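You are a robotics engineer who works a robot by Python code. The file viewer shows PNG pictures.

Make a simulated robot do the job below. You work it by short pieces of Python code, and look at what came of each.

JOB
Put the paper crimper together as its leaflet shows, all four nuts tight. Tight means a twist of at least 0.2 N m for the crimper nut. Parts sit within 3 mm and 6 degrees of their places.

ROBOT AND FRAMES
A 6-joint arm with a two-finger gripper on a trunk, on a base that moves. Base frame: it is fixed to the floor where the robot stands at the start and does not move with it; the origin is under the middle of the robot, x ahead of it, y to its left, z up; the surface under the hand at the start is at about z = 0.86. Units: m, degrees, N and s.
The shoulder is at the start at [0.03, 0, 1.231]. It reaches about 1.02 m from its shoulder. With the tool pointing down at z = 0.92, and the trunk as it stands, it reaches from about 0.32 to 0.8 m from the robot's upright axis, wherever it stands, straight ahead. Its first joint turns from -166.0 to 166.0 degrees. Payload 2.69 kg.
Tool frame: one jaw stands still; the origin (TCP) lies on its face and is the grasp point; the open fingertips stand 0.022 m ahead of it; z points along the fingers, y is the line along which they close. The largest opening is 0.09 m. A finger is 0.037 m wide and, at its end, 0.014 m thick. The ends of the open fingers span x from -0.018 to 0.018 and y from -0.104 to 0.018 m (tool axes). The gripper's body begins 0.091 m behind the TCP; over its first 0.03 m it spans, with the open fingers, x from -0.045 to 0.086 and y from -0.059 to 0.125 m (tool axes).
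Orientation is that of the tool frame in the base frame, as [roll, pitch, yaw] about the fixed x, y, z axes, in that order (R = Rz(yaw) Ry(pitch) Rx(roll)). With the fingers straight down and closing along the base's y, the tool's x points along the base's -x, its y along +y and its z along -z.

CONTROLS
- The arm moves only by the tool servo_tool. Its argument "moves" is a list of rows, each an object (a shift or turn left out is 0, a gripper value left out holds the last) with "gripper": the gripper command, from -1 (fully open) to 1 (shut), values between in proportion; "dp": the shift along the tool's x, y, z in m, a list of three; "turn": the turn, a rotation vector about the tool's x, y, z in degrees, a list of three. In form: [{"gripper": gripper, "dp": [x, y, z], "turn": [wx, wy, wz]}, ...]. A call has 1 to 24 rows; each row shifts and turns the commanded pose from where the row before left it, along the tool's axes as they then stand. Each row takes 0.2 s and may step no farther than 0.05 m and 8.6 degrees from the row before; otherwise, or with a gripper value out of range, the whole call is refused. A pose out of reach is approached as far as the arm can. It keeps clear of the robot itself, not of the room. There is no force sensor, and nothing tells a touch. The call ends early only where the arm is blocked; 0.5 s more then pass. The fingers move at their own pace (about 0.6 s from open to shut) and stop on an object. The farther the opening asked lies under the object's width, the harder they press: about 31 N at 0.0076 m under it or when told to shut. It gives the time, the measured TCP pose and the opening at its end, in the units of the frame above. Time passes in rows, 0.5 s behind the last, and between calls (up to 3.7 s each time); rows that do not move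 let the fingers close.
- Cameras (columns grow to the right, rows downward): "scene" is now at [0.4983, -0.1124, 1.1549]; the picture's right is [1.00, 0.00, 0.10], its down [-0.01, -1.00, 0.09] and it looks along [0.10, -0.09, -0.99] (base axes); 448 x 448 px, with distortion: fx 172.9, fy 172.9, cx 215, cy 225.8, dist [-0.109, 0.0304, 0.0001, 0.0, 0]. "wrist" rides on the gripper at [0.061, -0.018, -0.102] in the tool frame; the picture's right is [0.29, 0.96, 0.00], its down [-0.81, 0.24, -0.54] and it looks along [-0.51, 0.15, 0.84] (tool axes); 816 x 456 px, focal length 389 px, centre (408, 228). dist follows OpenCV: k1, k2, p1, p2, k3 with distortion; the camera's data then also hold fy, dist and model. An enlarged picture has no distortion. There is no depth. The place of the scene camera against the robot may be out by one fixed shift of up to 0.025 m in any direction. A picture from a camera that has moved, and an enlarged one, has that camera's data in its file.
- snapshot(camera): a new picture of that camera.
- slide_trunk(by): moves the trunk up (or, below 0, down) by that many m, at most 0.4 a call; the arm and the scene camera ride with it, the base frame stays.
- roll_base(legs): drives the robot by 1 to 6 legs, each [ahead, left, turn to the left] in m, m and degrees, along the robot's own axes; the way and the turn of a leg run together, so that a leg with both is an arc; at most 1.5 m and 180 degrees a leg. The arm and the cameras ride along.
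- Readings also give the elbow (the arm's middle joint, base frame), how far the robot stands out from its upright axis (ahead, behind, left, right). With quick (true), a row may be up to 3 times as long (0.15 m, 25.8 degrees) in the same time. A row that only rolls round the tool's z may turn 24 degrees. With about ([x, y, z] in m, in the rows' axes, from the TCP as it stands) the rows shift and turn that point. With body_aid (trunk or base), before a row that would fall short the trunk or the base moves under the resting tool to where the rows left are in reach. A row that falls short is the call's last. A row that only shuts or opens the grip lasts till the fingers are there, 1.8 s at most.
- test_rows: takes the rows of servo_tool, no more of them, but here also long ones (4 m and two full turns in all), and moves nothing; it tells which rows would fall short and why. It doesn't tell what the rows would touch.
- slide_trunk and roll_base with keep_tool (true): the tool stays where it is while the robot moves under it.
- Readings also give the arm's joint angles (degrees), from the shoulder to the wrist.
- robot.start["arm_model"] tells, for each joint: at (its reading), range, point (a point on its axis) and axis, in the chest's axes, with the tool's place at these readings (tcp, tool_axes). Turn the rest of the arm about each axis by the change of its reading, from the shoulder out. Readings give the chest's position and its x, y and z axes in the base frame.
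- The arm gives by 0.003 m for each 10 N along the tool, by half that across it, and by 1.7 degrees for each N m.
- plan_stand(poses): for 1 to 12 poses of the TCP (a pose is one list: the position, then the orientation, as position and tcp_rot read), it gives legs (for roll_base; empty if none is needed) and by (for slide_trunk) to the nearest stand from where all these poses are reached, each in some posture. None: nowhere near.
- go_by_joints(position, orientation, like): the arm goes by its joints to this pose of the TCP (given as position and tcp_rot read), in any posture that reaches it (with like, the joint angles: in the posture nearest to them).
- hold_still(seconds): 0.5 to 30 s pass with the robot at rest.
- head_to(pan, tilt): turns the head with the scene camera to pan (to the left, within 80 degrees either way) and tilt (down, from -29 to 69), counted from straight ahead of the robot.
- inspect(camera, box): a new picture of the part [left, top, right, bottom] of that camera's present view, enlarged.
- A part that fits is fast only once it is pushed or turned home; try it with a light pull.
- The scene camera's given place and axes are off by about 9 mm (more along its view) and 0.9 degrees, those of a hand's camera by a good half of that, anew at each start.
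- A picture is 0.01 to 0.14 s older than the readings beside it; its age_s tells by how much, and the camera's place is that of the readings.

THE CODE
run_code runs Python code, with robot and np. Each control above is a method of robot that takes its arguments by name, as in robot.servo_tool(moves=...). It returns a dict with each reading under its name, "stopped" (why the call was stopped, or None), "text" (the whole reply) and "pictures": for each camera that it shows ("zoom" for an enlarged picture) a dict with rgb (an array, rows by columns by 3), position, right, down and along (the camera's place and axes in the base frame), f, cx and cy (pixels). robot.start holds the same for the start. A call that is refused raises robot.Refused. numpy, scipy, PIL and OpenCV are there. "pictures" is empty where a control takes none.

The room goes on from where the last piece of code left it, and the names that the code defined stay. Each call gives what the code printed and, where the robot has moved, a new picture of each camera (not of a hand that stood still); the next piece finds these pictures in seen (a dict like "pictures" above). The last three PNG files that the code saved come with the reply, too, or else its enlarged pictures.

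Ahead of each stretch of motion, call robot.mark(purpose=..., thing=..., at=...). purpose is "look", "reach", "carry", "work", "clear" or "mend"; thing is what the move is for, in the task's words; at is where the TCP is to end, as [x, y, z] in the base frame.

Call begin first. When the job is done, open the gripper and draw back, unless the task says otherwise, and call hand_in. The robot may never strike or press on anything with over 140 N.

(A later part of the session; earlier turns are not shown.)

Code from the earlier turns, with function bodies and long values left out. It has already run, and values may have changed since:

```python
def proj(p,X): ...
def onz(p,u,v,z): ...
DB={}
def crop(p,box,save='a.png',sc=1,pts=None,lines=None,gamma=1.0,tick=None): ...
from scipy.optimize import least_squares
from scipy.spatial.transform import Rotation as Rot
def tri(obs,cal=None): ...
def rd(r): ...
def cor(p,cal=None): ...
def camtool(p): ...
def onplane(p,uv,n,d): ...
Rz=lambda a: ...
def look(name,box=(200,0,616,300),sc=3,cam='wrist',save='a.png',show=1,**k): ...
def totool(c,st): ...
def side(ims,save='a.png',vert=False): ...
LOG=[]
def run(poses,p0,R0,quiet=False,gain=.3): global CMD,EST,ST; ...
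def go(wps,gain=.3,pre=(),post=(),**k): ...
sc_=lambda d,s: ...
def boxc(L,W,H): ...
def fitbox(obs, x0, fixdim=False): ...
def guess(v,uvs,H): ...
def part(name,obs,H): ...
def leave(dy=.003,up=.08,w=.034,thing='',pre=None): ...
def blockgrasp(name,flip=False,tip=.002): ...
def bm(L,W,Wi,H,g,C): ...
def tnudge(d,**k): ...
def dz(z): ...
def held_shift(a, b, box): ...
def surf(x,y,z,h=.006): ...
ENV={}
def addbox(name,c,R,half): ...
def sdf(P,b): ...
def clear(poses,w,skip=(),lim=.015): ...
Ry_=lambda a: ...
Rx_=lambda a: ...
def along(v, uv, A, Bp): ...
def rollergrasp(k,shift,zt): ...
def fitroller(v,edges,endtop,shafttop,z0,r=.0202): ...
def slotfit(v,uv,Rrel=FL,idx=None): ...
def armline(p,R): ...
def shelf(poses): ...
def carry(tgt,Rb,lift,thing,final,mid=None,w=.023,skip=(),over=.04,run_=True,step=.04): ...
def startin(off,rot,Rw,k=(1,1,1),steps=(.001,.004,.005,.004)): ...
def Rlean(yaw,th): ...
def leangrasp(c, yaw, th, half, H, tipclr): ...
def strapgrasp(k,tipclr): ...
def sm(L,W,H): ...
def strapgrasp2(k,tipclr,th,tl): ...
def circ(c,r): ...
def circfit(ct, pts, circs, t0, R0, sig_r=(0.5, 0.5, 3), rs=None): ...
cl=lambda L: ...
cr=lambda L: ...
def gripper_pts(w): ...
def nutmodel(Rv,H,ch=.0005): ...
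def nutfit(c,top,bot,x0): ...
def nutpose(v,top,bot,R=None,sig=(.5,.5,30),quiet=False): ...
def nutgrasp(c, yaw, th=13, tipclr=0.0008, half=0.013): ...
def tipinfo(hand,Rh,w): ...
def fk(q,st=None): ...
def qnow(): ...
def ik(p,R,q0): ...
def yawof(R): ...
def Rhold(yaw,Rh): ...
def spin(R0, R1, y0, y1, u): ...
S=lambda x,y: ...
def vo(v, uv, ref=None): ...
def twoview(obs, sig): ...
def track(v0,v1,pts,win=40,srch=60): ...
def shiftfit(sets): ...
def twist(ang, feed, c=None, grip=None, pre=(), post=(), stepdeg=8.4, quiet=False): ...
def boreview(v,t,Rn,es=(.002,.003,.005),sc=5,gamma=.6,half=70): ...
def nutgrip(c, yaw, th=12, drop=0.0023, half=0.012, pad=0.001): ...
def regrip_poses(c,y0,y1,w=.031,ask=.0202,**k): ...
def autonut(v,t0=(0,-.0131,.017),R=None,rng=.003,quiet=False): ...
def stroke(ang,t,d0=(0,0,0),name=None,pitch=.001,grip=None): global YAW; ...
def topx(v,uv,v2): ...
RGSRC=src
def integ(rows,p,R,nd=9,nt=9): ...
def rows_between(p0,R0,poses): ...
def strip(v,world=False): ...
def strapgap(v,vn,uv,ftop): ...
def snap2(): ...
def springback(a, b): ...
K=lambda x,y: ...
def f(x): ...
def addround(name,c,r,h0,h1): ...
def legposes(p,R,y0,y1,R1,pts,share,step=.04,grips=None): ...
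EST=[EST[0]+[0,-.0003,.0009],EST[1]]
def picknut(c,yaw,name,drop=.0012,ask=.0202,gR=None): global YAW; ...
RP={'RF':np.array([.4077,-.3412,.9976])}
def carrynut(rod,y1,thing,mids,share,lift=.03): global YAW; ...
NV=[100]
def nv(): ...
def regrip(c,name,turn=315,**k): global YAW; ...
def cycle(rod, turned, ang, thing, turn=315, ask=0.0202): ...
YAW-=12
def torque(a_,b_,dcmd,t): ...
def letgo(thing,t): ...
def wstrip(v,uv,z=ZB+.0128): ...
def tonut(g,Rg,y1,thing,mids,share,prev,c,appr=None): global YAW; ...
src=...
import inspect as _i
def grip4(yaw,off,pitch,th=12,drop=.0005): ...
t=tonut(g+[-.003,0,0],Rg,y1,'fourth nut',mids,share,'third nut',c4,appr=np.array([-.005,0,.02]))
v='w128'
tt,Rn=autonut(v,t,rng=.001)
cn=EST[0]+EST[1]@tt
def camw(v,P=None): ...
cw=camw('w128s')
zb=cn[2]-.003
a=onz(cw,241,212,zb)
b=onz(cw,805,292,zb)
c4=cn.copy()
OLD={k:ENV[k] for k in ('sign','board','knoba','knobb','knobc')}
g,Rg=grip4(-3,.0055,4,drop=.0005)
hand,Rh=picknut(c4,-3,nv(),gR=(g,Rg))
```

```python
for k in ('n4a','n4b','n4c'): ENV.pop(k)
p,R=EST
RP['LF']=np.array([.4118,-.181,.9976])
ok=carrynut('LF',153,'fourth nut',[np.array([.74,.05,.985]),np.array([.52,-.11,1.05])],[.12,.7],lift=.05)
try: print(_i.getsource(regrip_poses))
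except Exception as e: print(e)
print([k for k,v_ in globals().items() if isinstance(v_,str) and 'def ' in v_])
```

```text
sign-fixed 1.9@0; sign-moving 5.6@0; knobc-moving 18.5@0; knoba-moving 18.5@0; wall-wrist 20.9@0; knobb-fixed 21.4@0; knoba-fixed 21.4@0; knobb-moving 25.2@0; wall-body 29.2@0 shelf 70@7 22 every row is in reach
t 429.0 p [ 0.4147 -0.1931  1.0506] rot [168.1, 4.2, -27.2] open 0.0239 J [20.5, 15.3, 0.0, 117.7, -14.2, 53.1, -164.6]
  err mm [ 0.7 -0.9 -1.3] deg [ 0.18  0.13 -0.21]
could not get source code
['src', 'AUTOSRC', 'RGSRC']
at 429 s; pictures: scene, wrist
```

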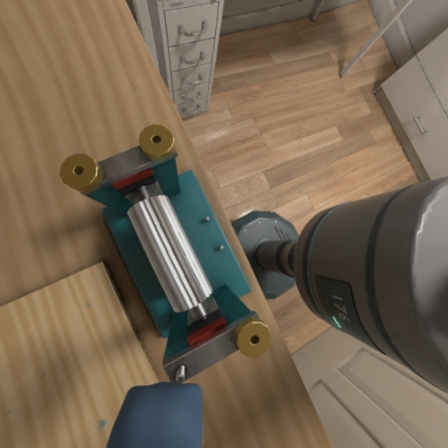

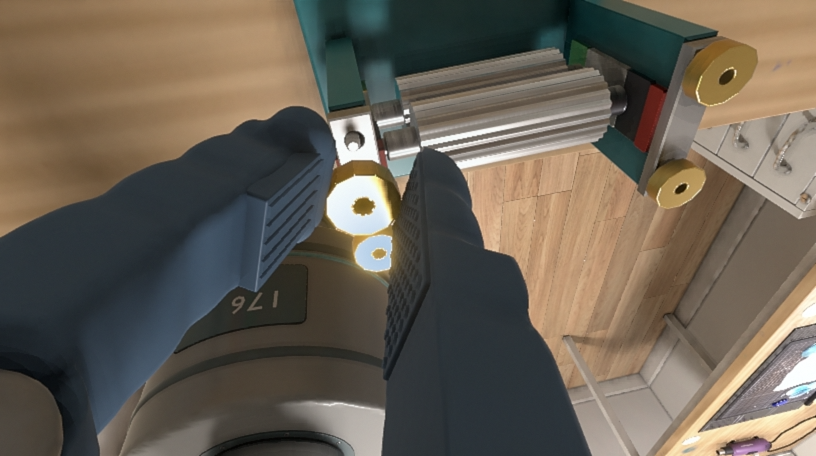

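```python
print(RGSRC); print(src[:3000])
va=nv();look(va,box=(270,20,480,280),sc=5,save=None);vs='s'+va[1:];look(vs,box=(120,310,290,448),sc=6,cam='scene',save=None)
tt,Rn=autonut(va,hand);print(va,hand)
cw=camw(va);uv=proj(cw,RP['LF'])[0];us=proj(cor(vs),RP['LF'])[0];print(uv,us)
side([crop(va,[uv[0]-130,uv[1]-130,uv[0]+130,uv[1]+130],None,3,pts=[uv],gamma=1.4),crop(vs,[us[0]-130,us[1]-130,us[0]+130,us[1]+130],None,3,pts=[us])])
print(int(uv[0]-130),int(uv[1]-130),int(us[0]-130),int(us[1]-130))
side([DB[va]['nutim']],'b.png')
```

```text
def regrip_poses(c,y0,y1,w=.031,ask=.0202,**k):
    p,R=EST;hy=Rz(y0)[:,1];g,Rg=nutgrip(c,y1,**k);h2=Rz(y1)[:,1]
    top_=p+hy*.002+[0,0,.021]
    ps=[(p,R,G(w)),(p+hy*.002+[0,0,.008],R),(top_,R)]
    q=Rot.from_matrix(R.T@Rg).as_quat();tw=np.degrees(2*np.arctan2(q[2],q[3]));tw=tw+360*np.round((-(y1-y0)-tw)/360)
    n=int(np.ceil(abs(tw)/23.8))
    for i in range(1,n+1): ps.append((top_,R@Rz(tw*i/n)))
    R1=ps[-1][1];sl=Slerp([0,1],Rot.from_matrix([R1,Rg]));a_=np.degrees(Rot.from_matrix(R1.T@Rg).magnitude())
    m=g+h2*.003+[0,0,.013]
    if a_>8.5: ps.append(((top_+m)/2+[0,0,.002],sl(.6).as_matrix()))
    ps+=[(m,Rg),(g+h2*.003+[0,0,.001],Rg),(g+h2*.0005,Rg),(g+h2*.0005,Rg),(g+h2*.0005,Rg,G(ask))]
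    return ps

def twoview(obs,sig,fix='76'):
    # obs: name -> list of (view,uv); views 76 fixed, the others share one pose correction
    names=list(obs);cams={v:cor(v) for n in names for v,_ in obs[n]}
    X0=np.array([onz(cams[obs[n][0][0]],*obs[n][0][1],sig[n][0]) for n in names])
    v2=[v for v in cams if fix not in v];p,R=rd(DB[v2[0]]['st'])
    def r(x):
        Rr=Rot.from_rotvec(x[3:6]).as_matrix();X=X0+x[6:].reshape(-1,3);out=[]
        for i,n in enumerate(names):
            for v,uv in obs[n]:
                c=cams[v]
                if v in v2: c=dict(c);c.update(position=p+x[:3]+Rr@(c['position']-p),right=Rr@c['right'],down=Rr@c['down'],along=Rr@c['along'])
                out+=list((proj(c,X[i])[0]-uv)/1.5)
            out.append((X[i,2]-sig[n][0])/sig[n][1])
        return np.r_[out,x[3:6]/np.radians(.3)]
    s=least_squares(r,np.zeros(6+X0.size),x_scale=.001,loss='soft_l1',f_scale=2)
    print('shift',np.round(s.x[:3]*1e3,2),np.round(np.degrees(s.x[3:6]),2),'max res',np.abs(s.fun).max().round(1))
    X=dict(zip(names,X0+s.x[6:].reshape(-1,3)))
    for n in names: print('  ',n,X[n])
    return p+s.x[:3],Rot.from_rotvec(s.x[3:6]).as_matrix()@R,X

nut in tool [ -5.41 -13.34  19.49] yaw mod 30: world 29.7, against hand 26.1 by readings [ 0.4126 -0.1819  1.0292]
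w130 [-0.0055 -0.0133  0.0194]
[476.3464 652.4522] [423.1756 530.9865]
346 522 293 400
at 429 s; pictures: a.png, b.png
```

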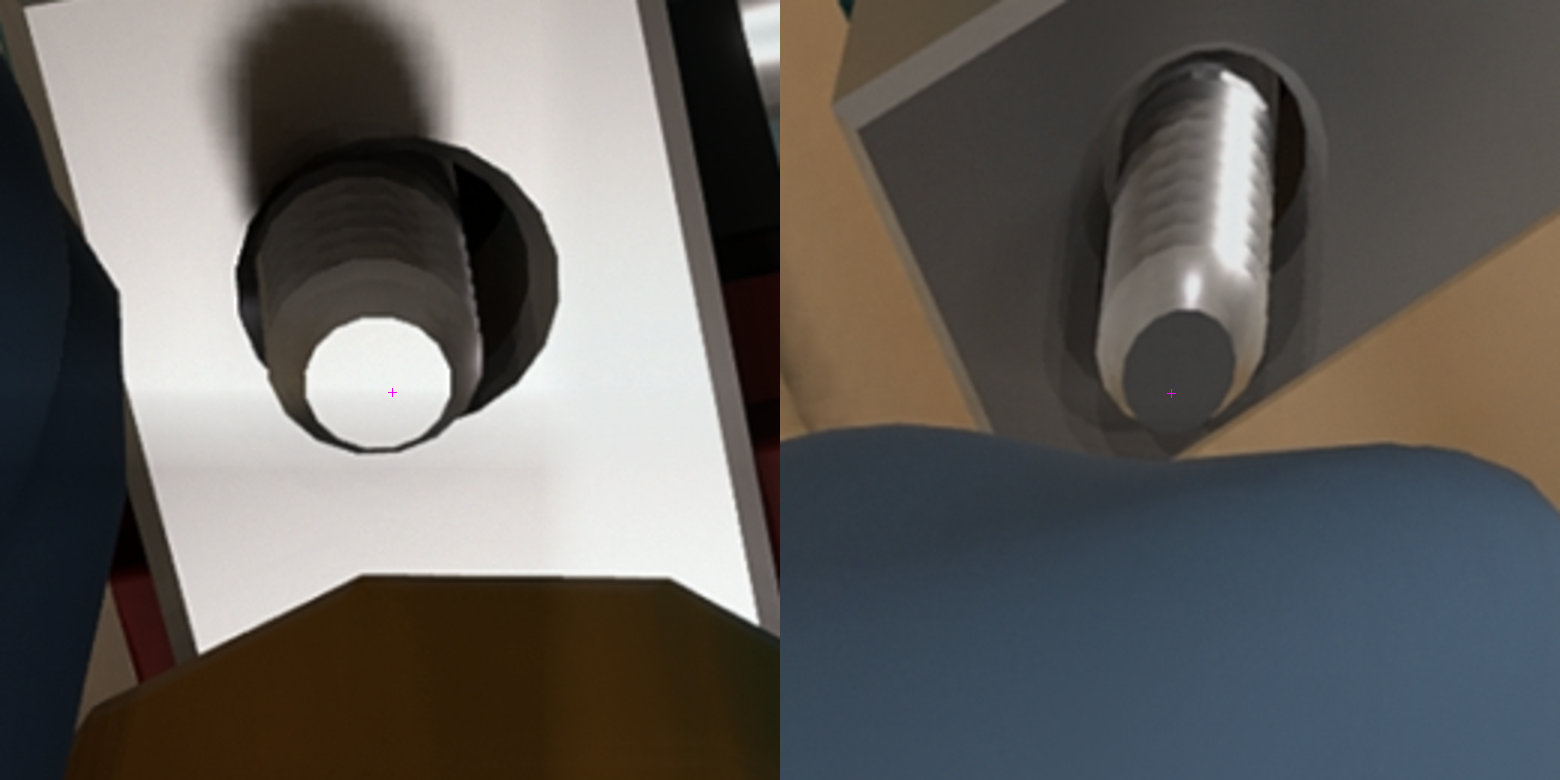

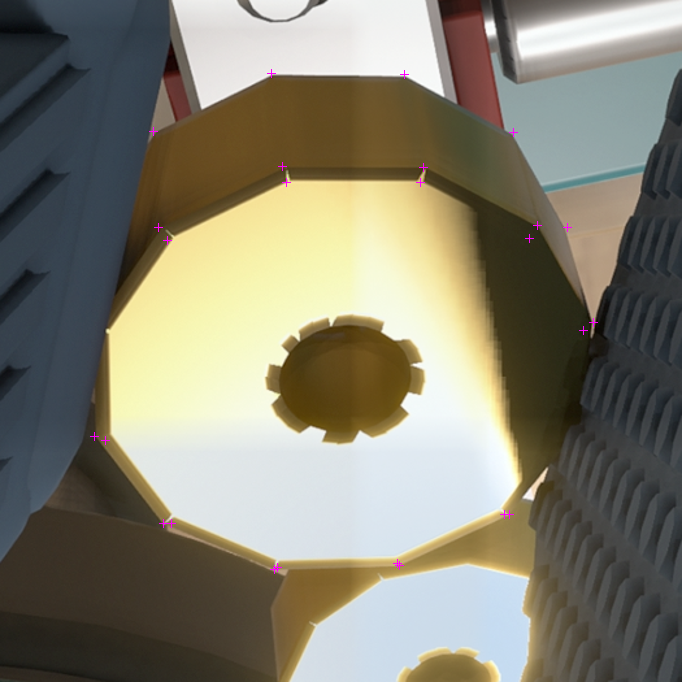

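```python
uv=(471.7,649.3);us=(425.7,523.3)
X=tri([(va,uv),(vs,us)]);pr,Rr=rd(DB[va]['st'])
print('tri',X,'rel nut (readings)',np.round((X-(pr+Rr@tt))*1e3,2),[np.round(proj(cor(k),X)[0]-u,1) for k,u in((va,uv),(vs,us))])
nutw=EST[0]+EST[1]@tt
for dzz in (.031,.032,.033,.034):
    print(dzz,np.round((onz(cw,*uv,nutw[2]-dzz)-nutw)*1e3,2),np.round((onz(cor(va),*uv,(pr+Rr@tt)[2]-dzz)-(pr+Rr@tt))*1e3,2),np.round((onz(cor(vs),*us,(pr+Rr@tt)[2]-dzz)-(pr+Rr@tt))*1e3,2))
print('nut axis in world',EST[1]@Rn[:,2])
print(nutw, EST[0], pr)
```

```text
tri [ 0.4113 -0.1808  0.9971] rel nut (readings) [ -1.34   1.1  -32.12] [array([ 3.4, -4.1]), array([3.3, 2.8])]
0.031 [  0.86   0.5  -31.  ] [ -1.04   1.38 -31.  ] [ -1.62  -0.06 -31.  ]
0.032 [  0.33   0.57 -32.  ] [ -1.57   1.45 -32.  ] [ -1.22   0.59 -32.  ]
0.033 [ -0.19   0.63 -33.  ] [ -2.09   1.52 -33.  ] [ -0.82   1.23 -33.  ]
0.034 [ -0.71   0.7  -34.  ] [ -2.61   1.58 -34.  ] [ -0.42   1.87 -34.  ]
nut axis in world [-0.0016  0.0022  1.    ]
[ 0.4121 -0.1813  1.0301] [ 0.4142 -0.1925  1.0515] [ 0.4147 -0.1931  1.0506]
at 429 s; pictures: none, as the robot has not moved
```

```python
off=cor(va)['position']-camw(va,(pr,Rr))['position'];print(off*1e3)
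print(np.round((X-off-(pr+Rr@tt))*1e3,2))
# pure tool-frame comparison for the earlier nuts' approach views
for k in ['w116','w117','w118','w119']:
    if k in DB: print(k,DB[k]['rgb'].shape,np.round(rd(DB[k]['st'])[0],4),DB[k]['st']['tcp_rot'])
print(LOG[-30:][::3])
```

```text
[-1.8669  1.2412  0.3861]
[  0.53  -0.14 -32.5 ]
w116 (980, 1145, 3) [ 0.348  -0.1871  1.0199] [168.1, -0.3, -27.9]
w117 (980, 1145, 3) [ 0.35   -0.1873  1.0168] [167.9, 0.1, -28.0]
w118 (980, 1145, 3) [ 0.3564 -0.1879  1.0145] [168.1, 0.0, 17.0]
w119 (980, 1145, 3) [ 0.3486 -0.1873  1.015 ] [167.7, 0.2, -28.0]
[(array([-0.0008,  0.0007, -0.0012]), array([ 0.0657, -0.0754,  0.2   ])), (array([ 0.0006, -0.0018,  0.0002]), array([ 0.0858, -0.2065,  0.0002])), (array([ 0.0017, -0.0009,  0.001 ]), array([ 0.0514, -0.1318,  0.5999])), (array([-0.0011, -0.0012, -0.0003]), array([-0. ,  0. , -0.1])), (array([-0.0001, -0.0001, -0.0019]), array([-0.1994,  0.0159, -0.1   ])), (array([0.    , 0.0002, 0.0004]), array([-0.0289,  0.0947,  0.0001])), (array([-0.0002, -0.0005,  0.0002]), array([ 0.2204, -0.0375, -0.1998])), (array([0.0003, 0.0002, 0.0001]), array([0.0936, 0.1768, 0.2   ])), (array([0.0009, 0.0001, 0.0004]), array([-0.1951,  0.0441,  0.5   ])), (array([-0.0006,  0.0016, -0.0026]), array([0.0253, 0.4994, 0.2   ]))]
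at 429 s; pictures: none, as the robot has not moved
```

```python
hand=tt.copy();p,R=EST;d=np.array([.0003,.0004,0])
robot.mark(purpose='carry',thing='fourth nut',at=(p+d+[0,0,-.0343]).tolist())
run([(p+d+[0,0,-.02],R),(p+d+[0,0,-.03],R),(p+d+[0,0,-.0343],R)],p,R,gain=0)
v=nv();look(v,box=(270,90,480,280),sc=5,save=None);t2,R2=autonut(v,hand);print('by command',EST[0]+EST[1]@t2)
a1,a2=boreview(v,t2,R2,es=(.0,.001,.002),sc=4);side([DB[v]['nutim'],a2])
```

```text
t 429.8 p [ 0.4143 -0.1918  1.0185] rot [168.1, 4.1, -27.2] open 0.0239 J [20.4, 18.4, 0.0, 119.4, -15.2, 48.4, -162.9]
  err mm [-0.2  0.3  1.3] deg [ 0.08  0.   -0.14]
nut in tool [ -5.03 -12.86  19.71] yaw mod 30: world 29.4, against hand 25.7 by readings [ 0.4123 -0.1812  0.997 ]
by command [ 0.4125 -0.1815  0.9957]
at 430 s; pictures: scene, wrist, a.png
```

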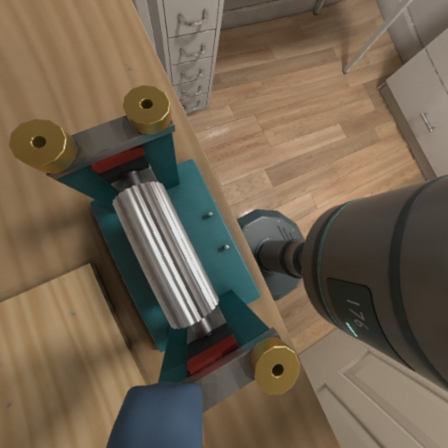

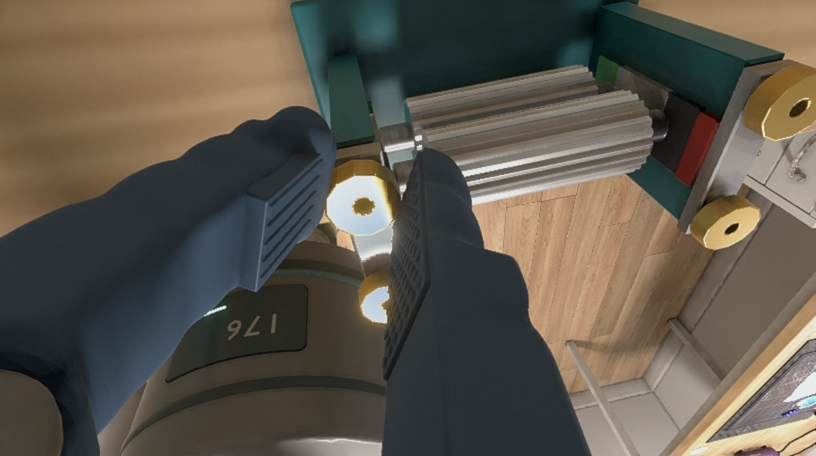

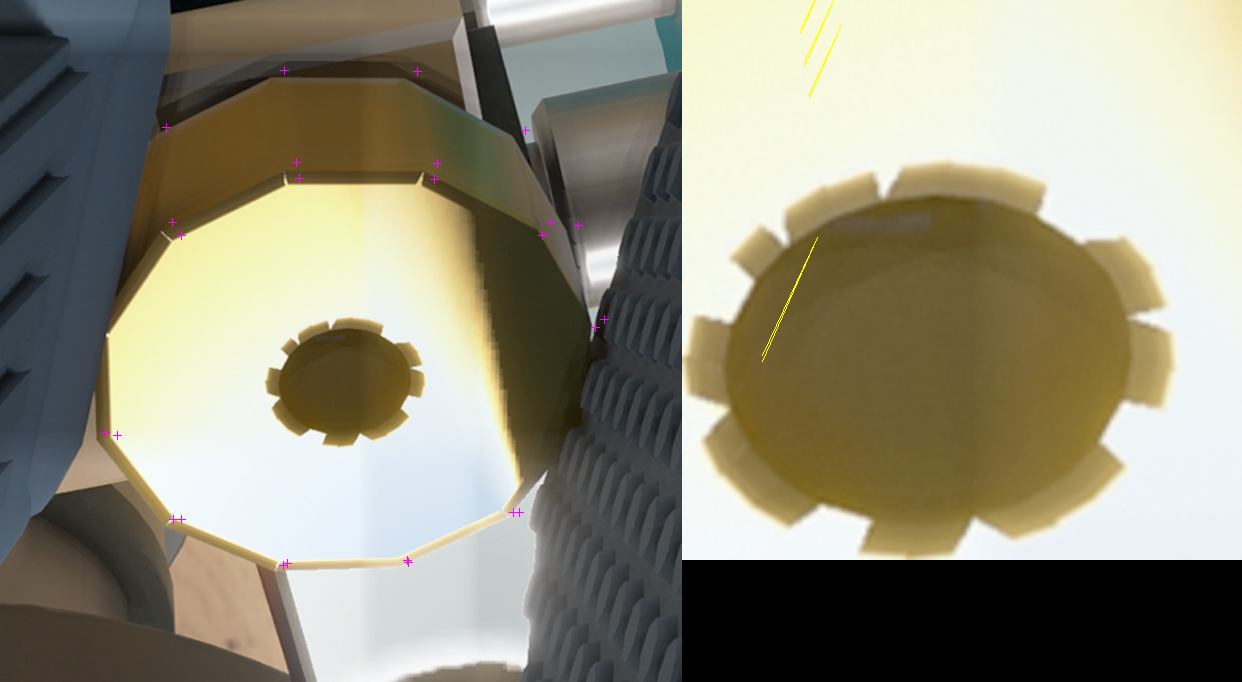

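```python
vb=nv();look(vb,box=(270,20,480,280),sc=5,save=None);vs2='s'+vb[1:];look(vs2,box=(120,310,330,448),sc=6,cam='scene',save=None)
print(DB[va]['rgb'].shape,DB[vb]['rgb'].shape,DB[vs]['rgb'].shape,DB[vs2]['rgb'].shape)
side([crop(va,[250,350,900,900],None,1.2),crop(vb,[250,350,900,900],None,1.2)],'a.png')
h,w_=DB[vs]['rgb'].shape[:2];h2,w2=DB[vs2]['rgb'].shape[:2]
crop(vs,[0,0,w_,h],'b.png',1);crop(vs2,[0,0,w2,h2],'c.png',1)
```

```text
(1330, 1160, 3) (1330, 1160, 3) (1041, 1170, 3) (1015, 1436, 3)
at 430 s; pictures: a.png, b.png, c.png
```

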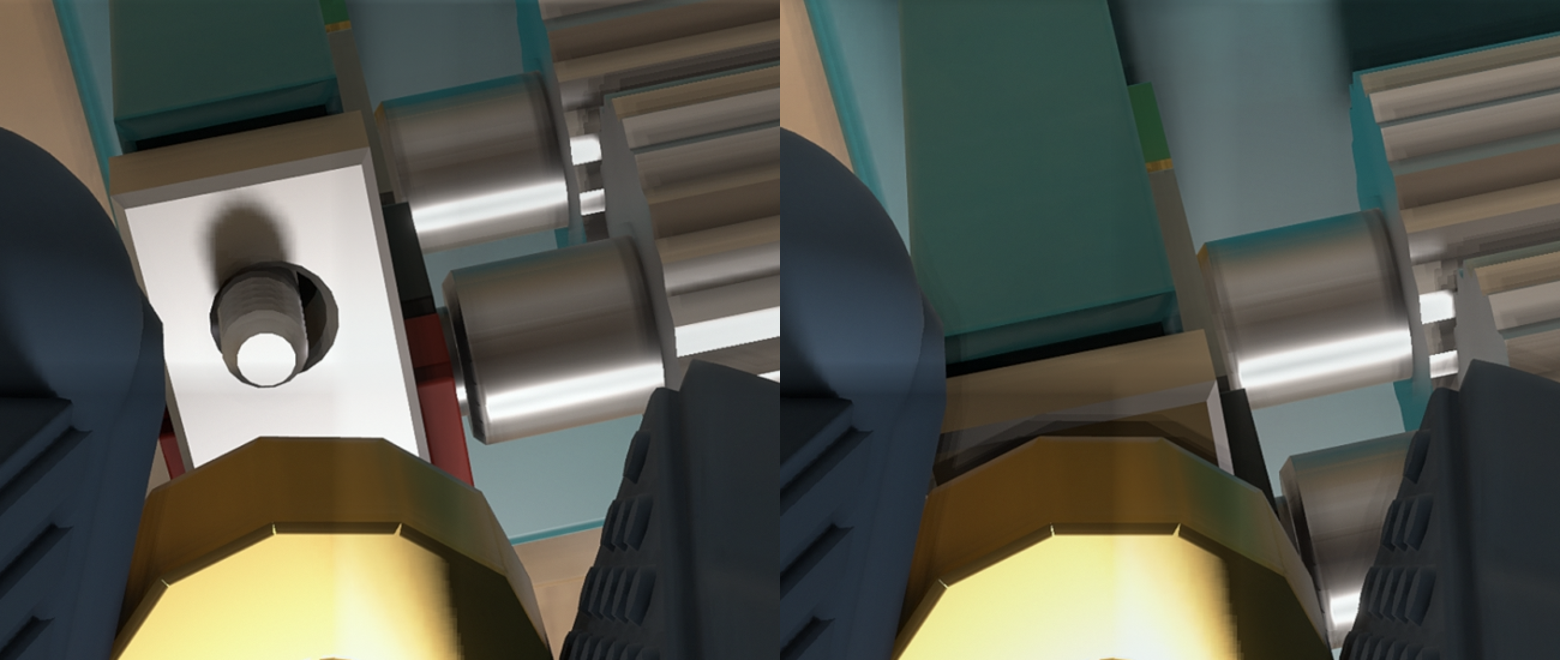

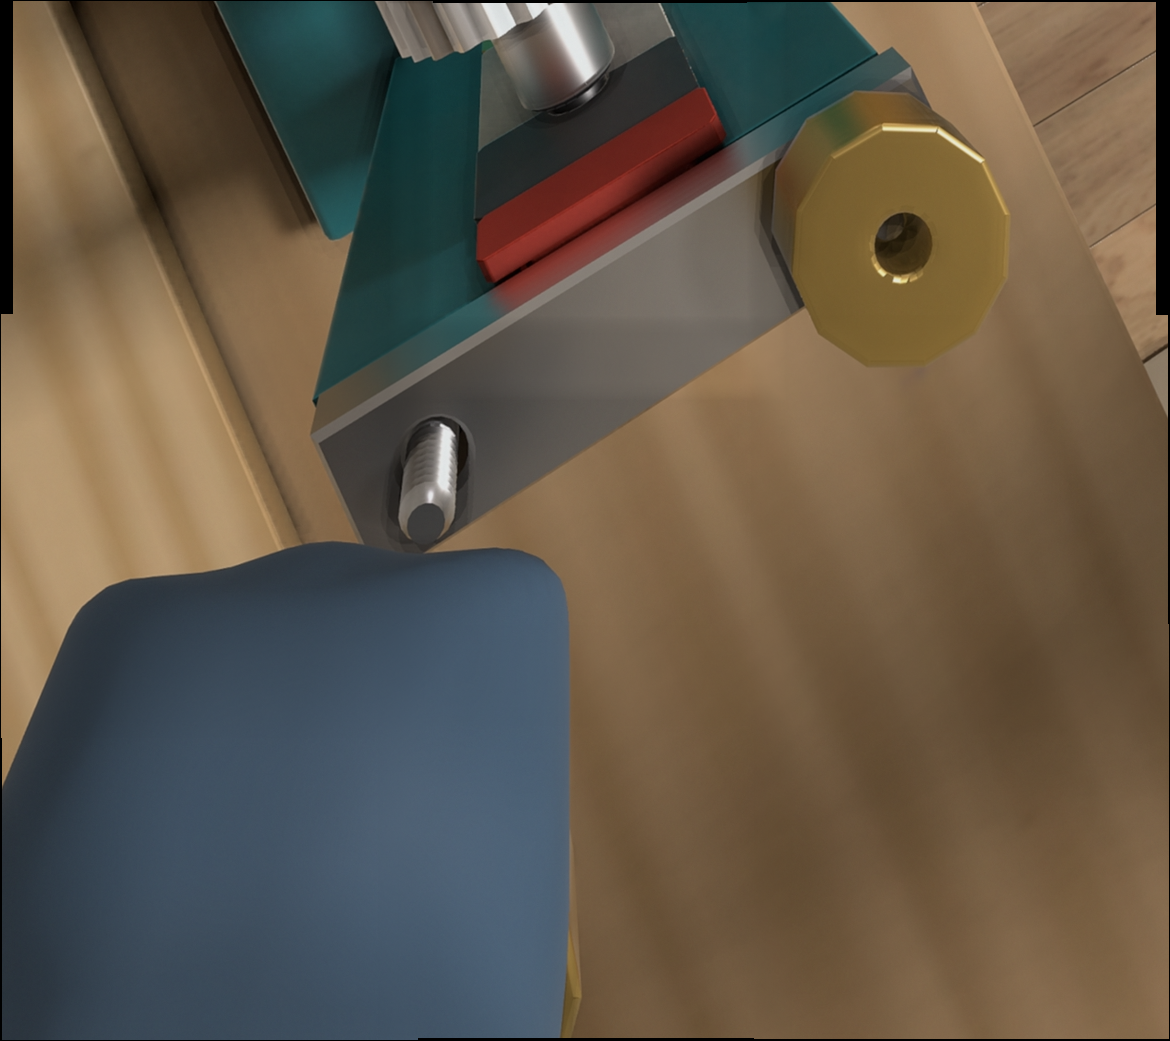

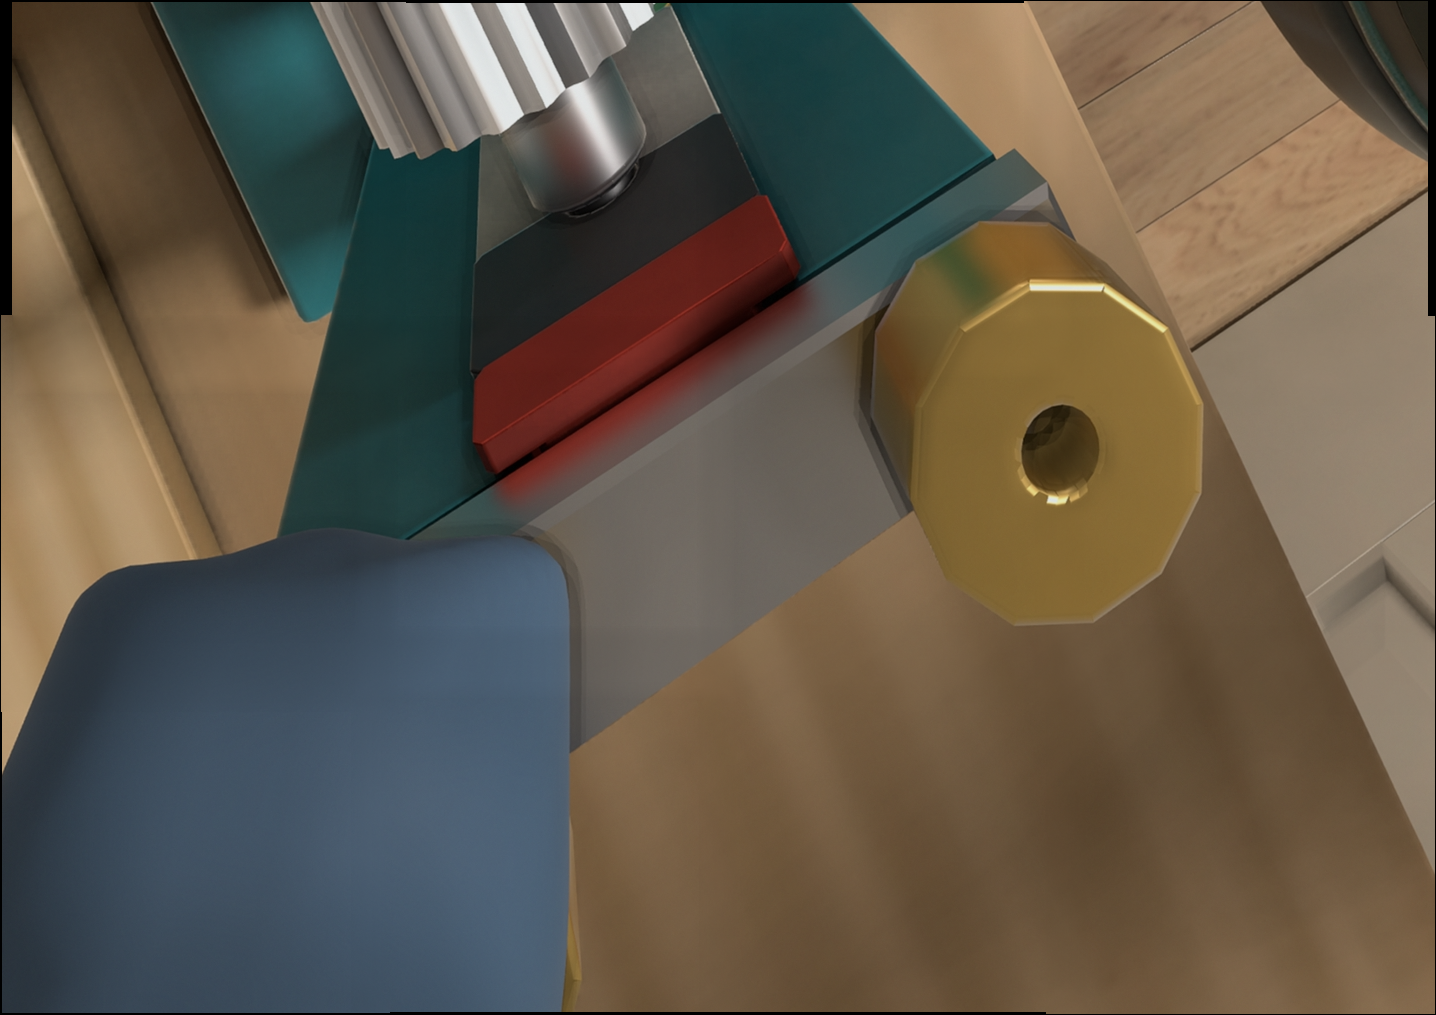

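```python
W=lambda x,y:(250+(x+.5)/1.2-.5,350+(y+.5)/1.2-.5)
z0=X[2]
M=[(vs,vs2,(882,126),(1029,284),z0+.0046,.0003),(vs,vs2,(938,129),(1104,286),z0+.0046,.0003),(vs,vs2,(983,161),(1167,329),z0+.0046,.0003),(vs,vs2,(1009,214),(1203,404),z0+.0046,.0003),
(vs,vs2,(833,155),(962,330),z0+.0046,.0003),(vs,vs2,(865,366),(1014,625),z0+.0046,.0003),(vs,vs2,(926,366),(1095,622),z0+.0046,.0003),(vs,vs2,(893,47),(1015,149),z0-.0141,.002),
(vs,vs2,(703,88),(765,196),z0-.026,.005),(vs,vs2,(333,238),(310,321),.876,.002),
(va,vb,W(363,164),W(426,395),z0-.0081,.0003),(va,vb,W(369,148),W(435,380),z0-.0091,.0005),(va,vb,W(361,111),W(422,330),z0-.0141,.002),(va,vb,W(352,23),W(390,159),.90,.01),(va,vb,W(378,101),W(419,242),.911,.01)]
def motion(M):
    p1,R1=rd(DB[M[0][1]]['st']);C={k:cor(k) for m in M for k in m[:2]}
    def r(x):
        Rr=Rot.from_rotvec(x[3:6]).as_matrix();o=[]
        for i,(a,b,ua,ub,z,s) in enumerate(M):
            P=onz(C[a],*ua,z+x[6+i]);c=dict(C[b]);c.update(position=p1+x[:3]+Rr@(c['position']-p1),right=Rr@c['right'],down=Rr@c['down'],along=Rr@c['along'])
            o+=list((proj(c,P)[0]-ub)/1.5)+[x[6+i]/s]
        return np.r_[o,x[3:6]/np.radians(.3)]
    s=least_squares(r,np.zeros(6+len(M)),x_scale=.001,loss='soft_l1',f_scale=2)
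    print(np.round(s.x[:3]*1e3,2),np.round(np.degrees(s.x[3:6]),2),np.round(s.fun,1))
    return p1+s.x[:3],Rot.from_rotvec(s.x[3:6]).as_matrix()@R1
p1,R1=motion(M);print('moved',(p1-pr)*1e3)
print('rod tip rel nut',np.round((X-off-(p1+R1@(hand+[0,0,-.0002])))*1e3,2))
```

```text
[-0.14  0.66 -1.06] [-0.16 -0.06 -0.23] [ 0.5 -0.4  0.   1.3 -0.4 -0.3  0.6 -0.1 -0.2  1.3 -0.8 -0.1  1.1 -2.3  0.4 -0.8  1.3 -0.5  1.   0.8 -0.9  1.3 -1.3 -0.  -0.3  0.   0.5 -1.1  0.7
 -0.7 -0.3 -1.8  0.4 -1.4 -4.   1.1  0.4 -0.9  1.7  0.6 -0.5  1.1  0.3 -0.1 -0.  -0.5 -0.2 -0.8]
moved [ -0.5354   1.9566 -33.1623]
rod tip rel nut [ 0.94 -2.06  0.51]
at 430 s; pictures: none, as the robot has not moved
```

```python
P0=(np.zeros(3),EST[1]);ca=camw(va,P0);cb=camw(vb,P0);nut0=EST[1]@hand
for h0 in (.032,.033):
    tip=onz(ca,471.7,649.3,nut0[2]-h0)
    for des in (.032,.033,.034):
        o=[]
        for a,b,dz_ in ((W(363,164),W(426,395),-.0081),(W(369,148),W(435,380),-.0091),(W(361,111),W(422,330),-.0141),(W(352,23),W(390,159),-.097),(W(378,101),W(419,242),-.086)):
            A=onz(ca,*a,tip[2]+dz_);Bq=onz(cb,*b,tip[2]+dz_+des);o.append(np.round((tip+Bq-A-nut0)[:2]*1e3,1))
        print(h0,des,'e',round((des-h0)*1e3,1),*o)
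look('w132w',box=(0,0,816,456),sc=2,save='a.png')
```

```text
0.032 0.032 e 0.0 [-0.3  0.1] [-0.6  0. ] [-0.5  0.1] [-1.   0.2] [-0.3  0.2]
0.032 0.033 e 1.0 [0.3 0.1] [-0.  0.] [0.1 0.1] [-0.5  0.3] [0.2 0.2]
0.032 0.034 e 2.0 [0.9 0.1] [0.5 0. ] [0.6 0.1] [-0.1  0.3] [0.7 0.2]
0.033 0.032 e -1.0 [-0.9  0.1] [-1.2  0.1] [-1.1  0.2] [-1.5  0.3] [-0.9  0.2]
0.033 0.033 e 0.0 [-0.3  0.2] [-0.7  0.1] [-0.6  0.2] [-1.1  0.3] [-0.4  0.3]
0.033 0.034 e 1.0 [0.2 0.2] [-0.1  0.1] [-0.   0.2] [-0.7  0.3] [0.1 0.3]
at 430 s; pictures: a.png
```

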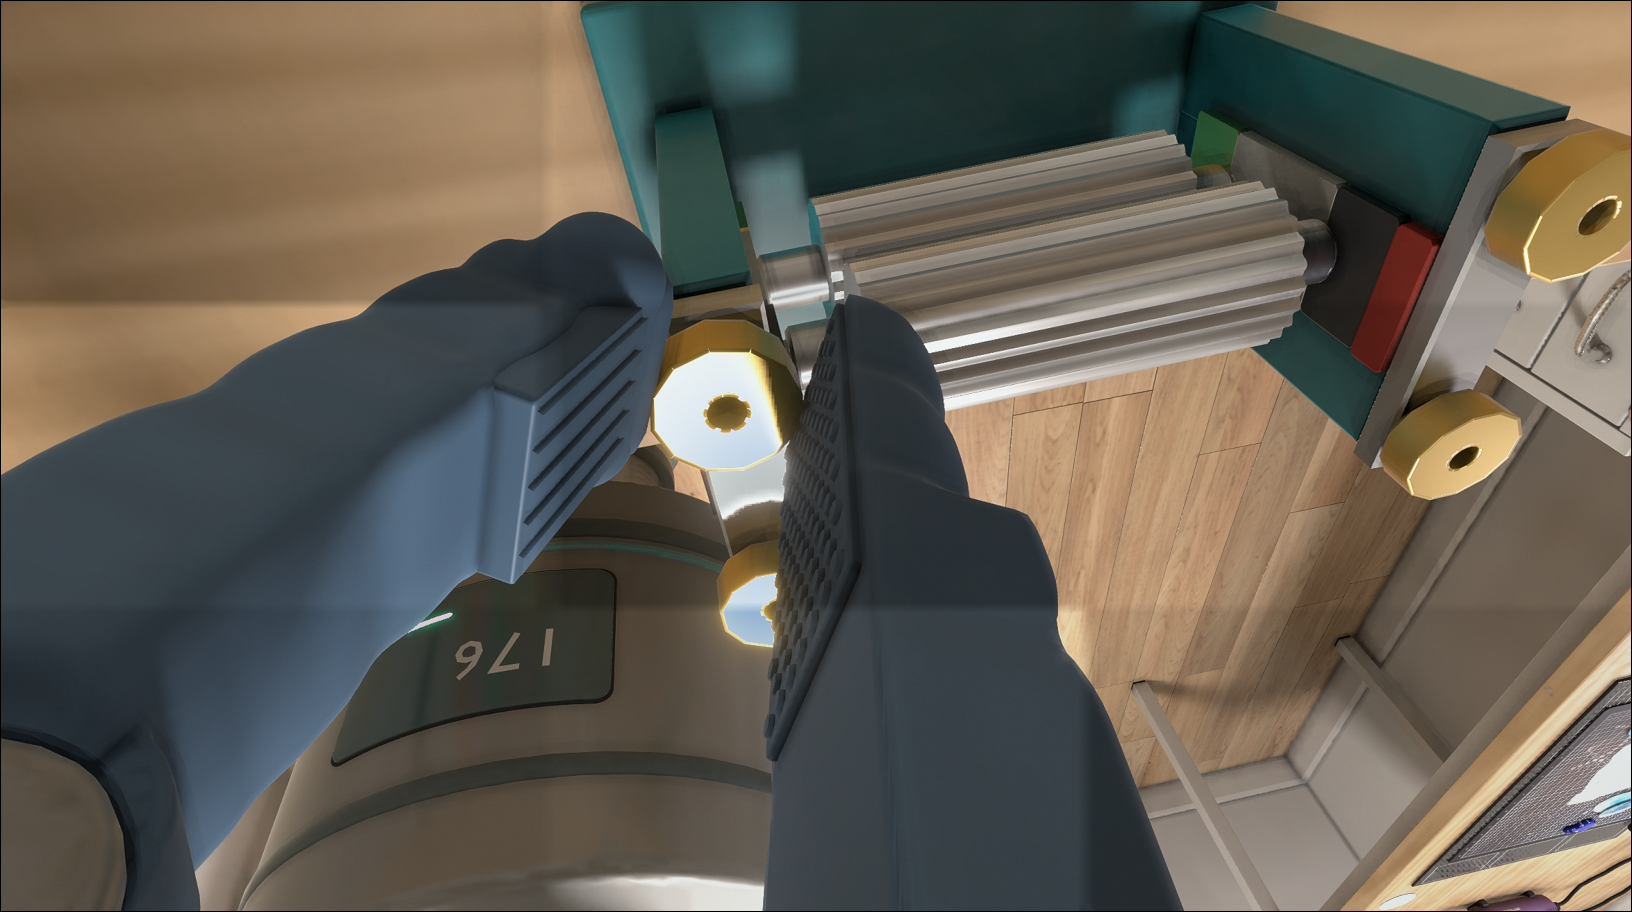

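```python
robot.mark(purpose='work',thing='fourth nut',at=(RP['LF']+[0.004,.012,.02]).tolist())
r_=stroke(-315,hand,(0,0,0),nv())
```

```text
t 438.1 p [ 0.4223 -0.1876  1.0172] rot [167.9, 4.0, 18.2] open 0.0227 J [19.1, 14.7, 0.0, 125.5, -20.0, 37.1, 158.0]
  err mm [ 0.5 -0.3  0.9] deg [-0.1  -0.1   0.27]
nut in tool [ -6.13 -12.79  19.04] yaw mod 30: world 26.8, against hand 7.8 by readings [ 0.4124 -0.1819  0.9964]
by command [ 0.4119 -0.1815  0.9955]
Traceback (most recent call last):
  File "code223", line 3, in <module>
    r_=stroke(-315,hand,(0,0,0),nv())
  File "code156", line 9, in stroke
    a1,a2=boreview(name,t2,R2,es=(.002,.003,.004),sc=4);side([DB[name]['nutim'],a2]);return t2,R2
          ~~~~~~~~^^^^^^^^^^^^^^^^^^^^^^^^^^^^^^^^^^^^^
  File "code148", line 3, in boreview
    L=[proj(ct,circ([0,0,e],.002)@Rn.T+t) for e in es]+[proj(ct,circ([0,0,.0095],.0033)@Rn.T+t)]
               ~~~~^^^^^^^^^^^^^^
  File "code120", line 10, in circ
    def circ(c,r): return np.array(c)+np.c_[r*np.cos(a),r*np.sin(a),0*a]
                                      ~~~~~^^^^^^^^^^^^^^^^^^^^^^^^^^^^^
ValueError: all the input array dimensions except for the concatenation axis must match exactly, but along dimension 0, the array at index 0 has size 2 and the array at index 2 has size 0
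at 438 s; pictures: scene, wrist, 1760_zoom.png, 1761_zoom.png, 1762_zoom.png
```

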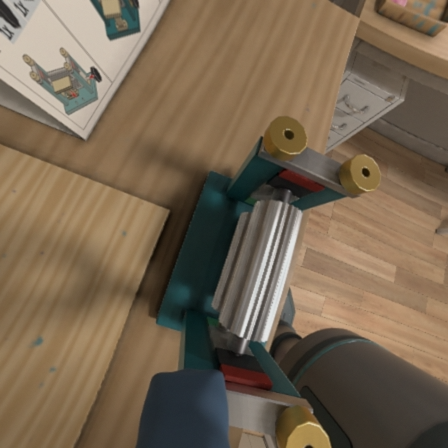

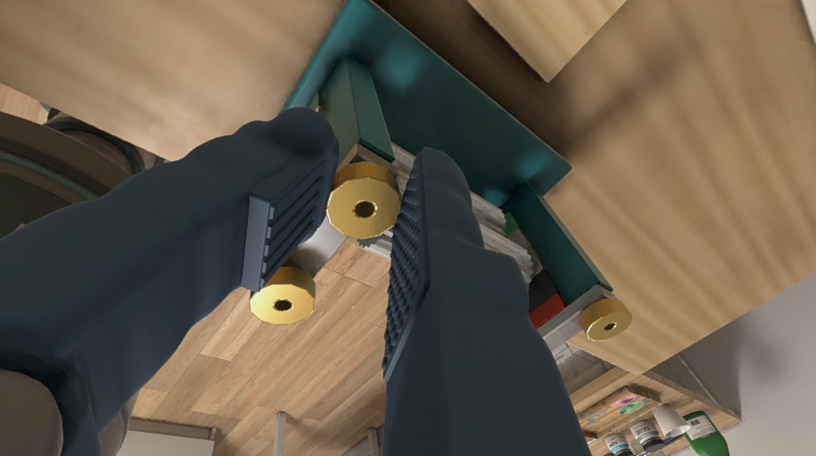

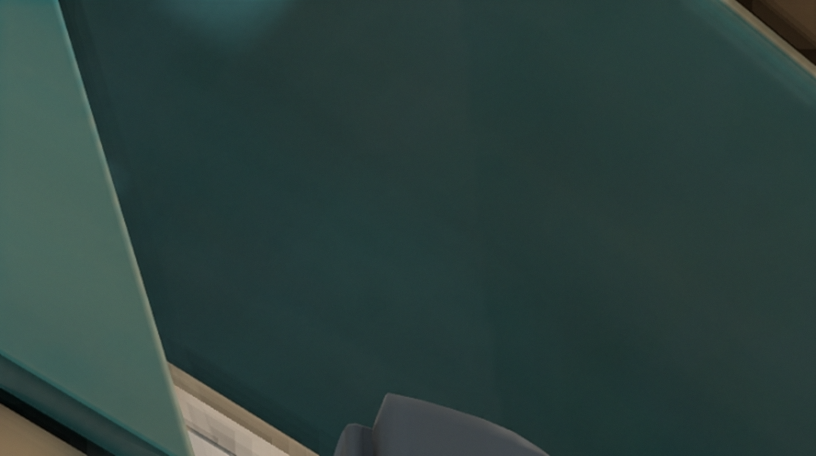

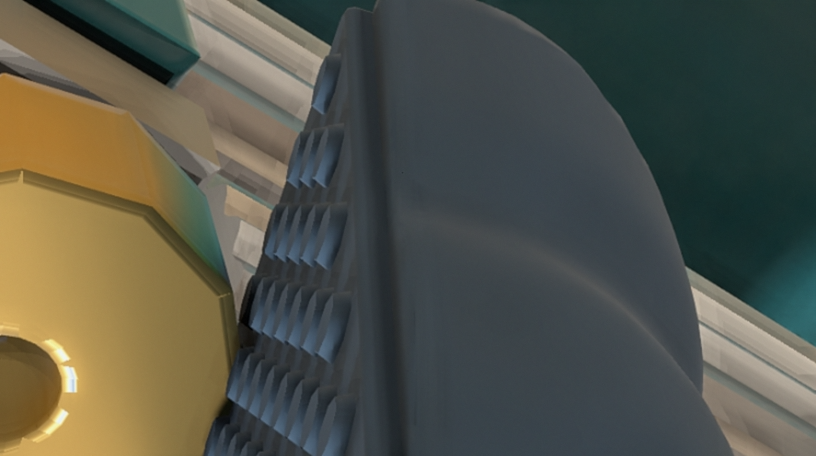

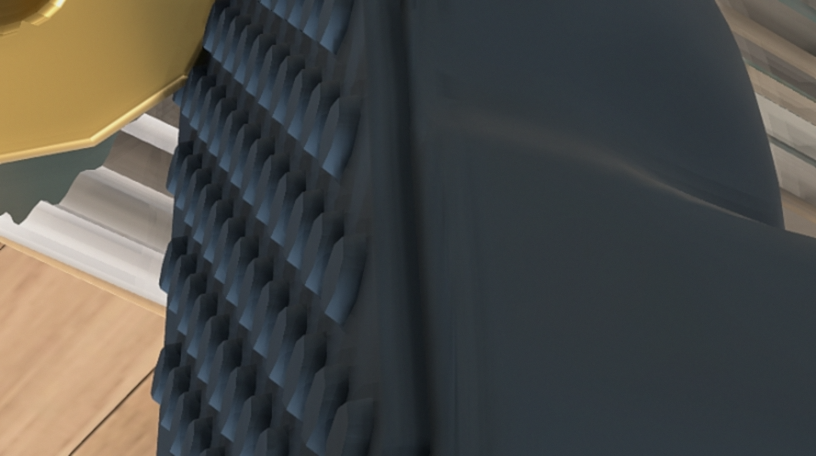

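```python
def circ(c,r,n=40):
    an=np.linspace(0,2*np.pi,n);return np.array(c)+np.c_[r*np.cos(an),r*np.sin(an),0*an]
a=np.linspace(0,2*np.pi,40)
v='w%d'%NV[0];t2,R2=autonut(v,hand);a1,a2=boreview(v,t2,R2,es=(.002,.003,.004),sc=4);side([DB[v]['nutim'],a2]);print(v,YAW,EST[1]@R2[:,2])
look(v+'n',box=(230,130,420,340),sc=5,save='b.png')
import dis
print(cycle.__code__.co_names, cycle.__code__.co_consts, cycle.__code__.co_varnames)
```

```text
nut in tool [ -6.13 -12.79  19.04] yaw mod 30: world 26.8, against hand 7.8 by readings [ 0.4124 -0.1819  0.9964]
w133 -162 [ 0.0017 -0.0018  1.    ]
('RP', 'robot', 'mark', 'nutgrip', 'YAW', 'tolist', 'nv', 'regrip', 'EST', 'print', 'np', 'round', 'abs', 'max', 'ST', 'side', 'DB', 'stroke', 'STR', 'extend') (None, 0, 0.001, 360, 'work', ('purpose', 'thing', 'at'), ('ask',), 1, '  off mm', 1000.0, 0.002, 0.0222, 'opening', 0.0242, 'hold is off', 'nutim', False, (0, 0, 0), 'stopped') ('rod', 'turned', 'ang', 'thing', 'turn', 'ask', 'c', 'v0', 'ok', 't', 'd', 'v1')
at 438 s; pictures: a.png, b.png
```

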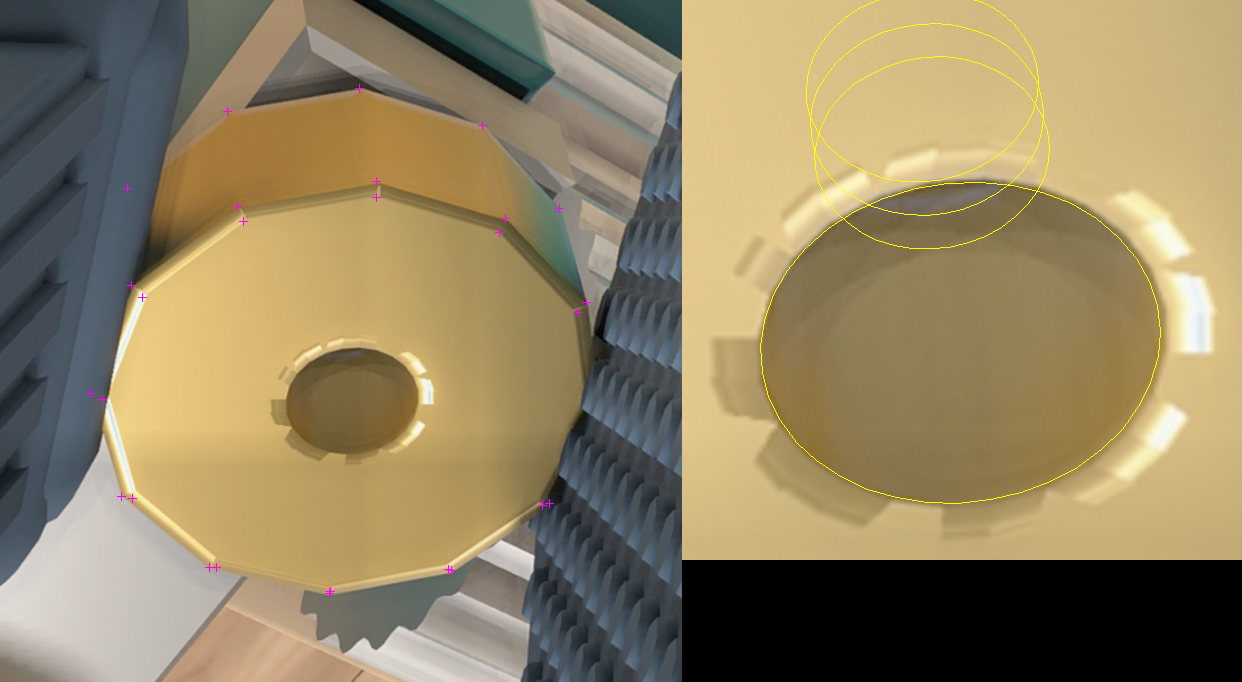

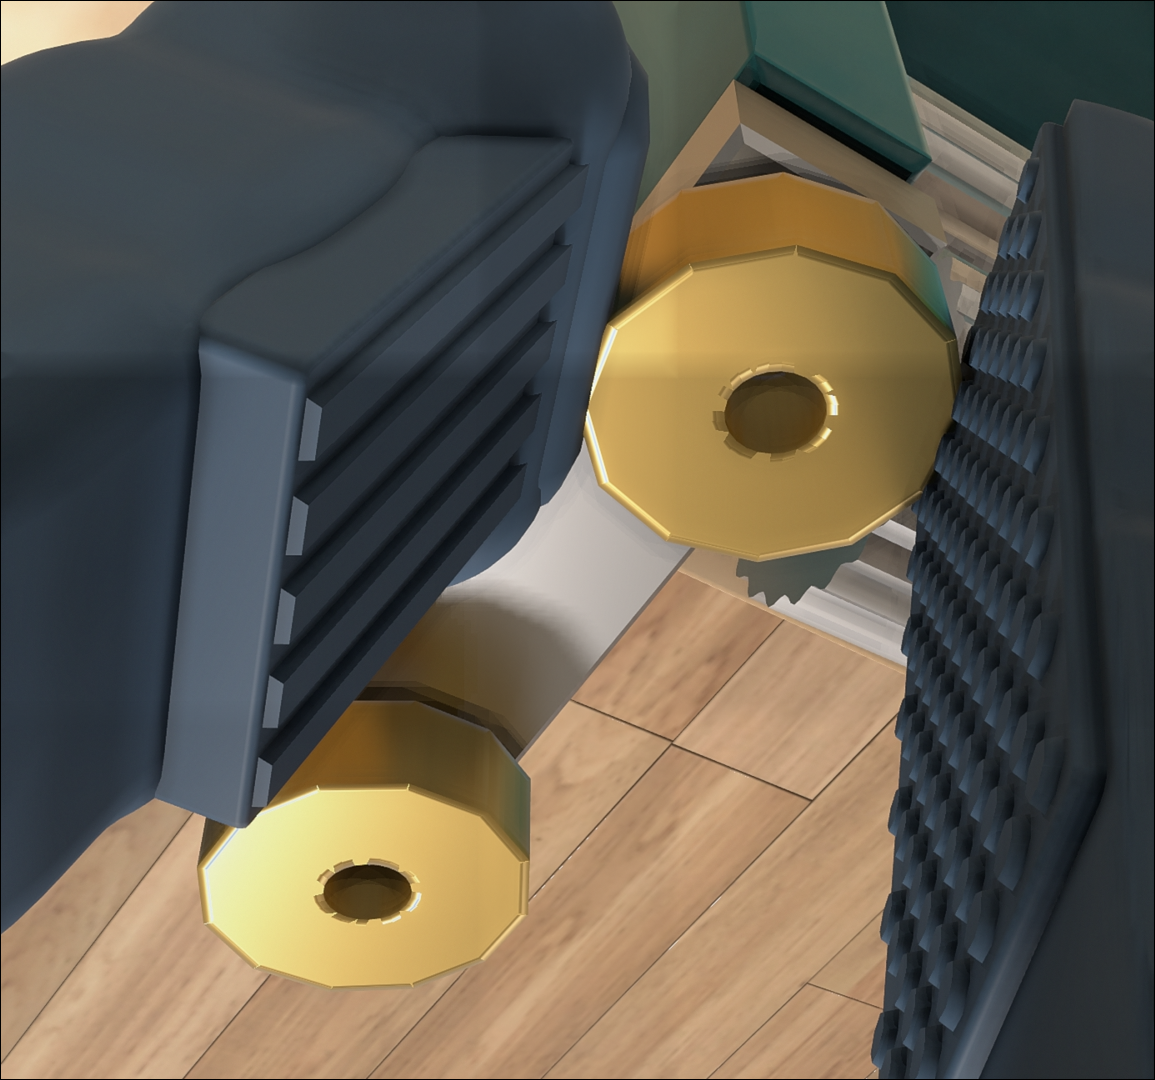

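```python
def relh(v,uvF,uvN,t,D=.058):
    c=camw(v,(np.zeros(3),EST[1]));zt=(EST[1]@t)[2]+.0095
    F=onz(c,*uvF,zt)
    for dz_ in (.002,.003,.004,.005):
        N=onz(c,*uvN,zt-dz_);print(dz_,np.round((F-N)[:2]*1e3,2),round(np.linalg.norm((F-N)[:2])*1e3,2))
relh(v+'n',(775.5,412.5),(367,891),t2)
print(RP,np.linalg.norm(RP['RF']-RP['RN']))
```

```text
0.002 [56.63 -2.55] 56.69
0.003 [57.74 -2.11] 57.78
0.004 [58.85 -1.68] 58.88
0.005 [59.96 -1.24] 59.98
{'RF': array([ 0.4077, -0.3412,  0.9976]), 'LN': array([ 0.3536, -0.1796,  0.9976]), 'LF': array([ 0.4118, -0.181 ,  0.9976]), 'RN': array([ 0.3484, -0.3393,  0.9976])} 0.05933043064060805
at 438 s; pictures: none, as the robot has not moved
```

```python
print(cycle('LF',303,315,'fourth nut'))
```

```text
t 443.8 p [ 0.4072 -0.1897  1.0143] rot [167.9, 0.3, -27.0] open 0.0237 J [20.0, 16.2, 0.0, 123.7, -17.5, 42.9, -160.0]
  err mm [-0.4 -0.4 -1.8] deg [0.05 0.31 0.  ]
nut in tool [ -0.   -12.82  17.55] yaw mod 30: world 26.3, against hand 23.3 by readings [ 0.4111 -0.1818  0.9944]
  off mm [ 0.2  0.3 -0.5]
t 452.0 p [ 0.4161 -0.1903  1.015 ] rot [167.8, -0.2, 17.9] open 0.0233 J [21.2, 12.8, 0.0, 128.8, -17.8, 31.6, 155.4]
  err mm [ 1.7 -0.5 -0.2] deg [-0.13 -0.25 -0.1 ]
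nut in tool [ -0.69 -12.85  17.39] yaw mod 30: world 10.6, against hand 22.7 by readings [ 0.4128 -0.182   0.9953]
by command [ 0.411  -0.1815  0.9955]
True
at 452 s; pictures: scene, wrist, a.png
```

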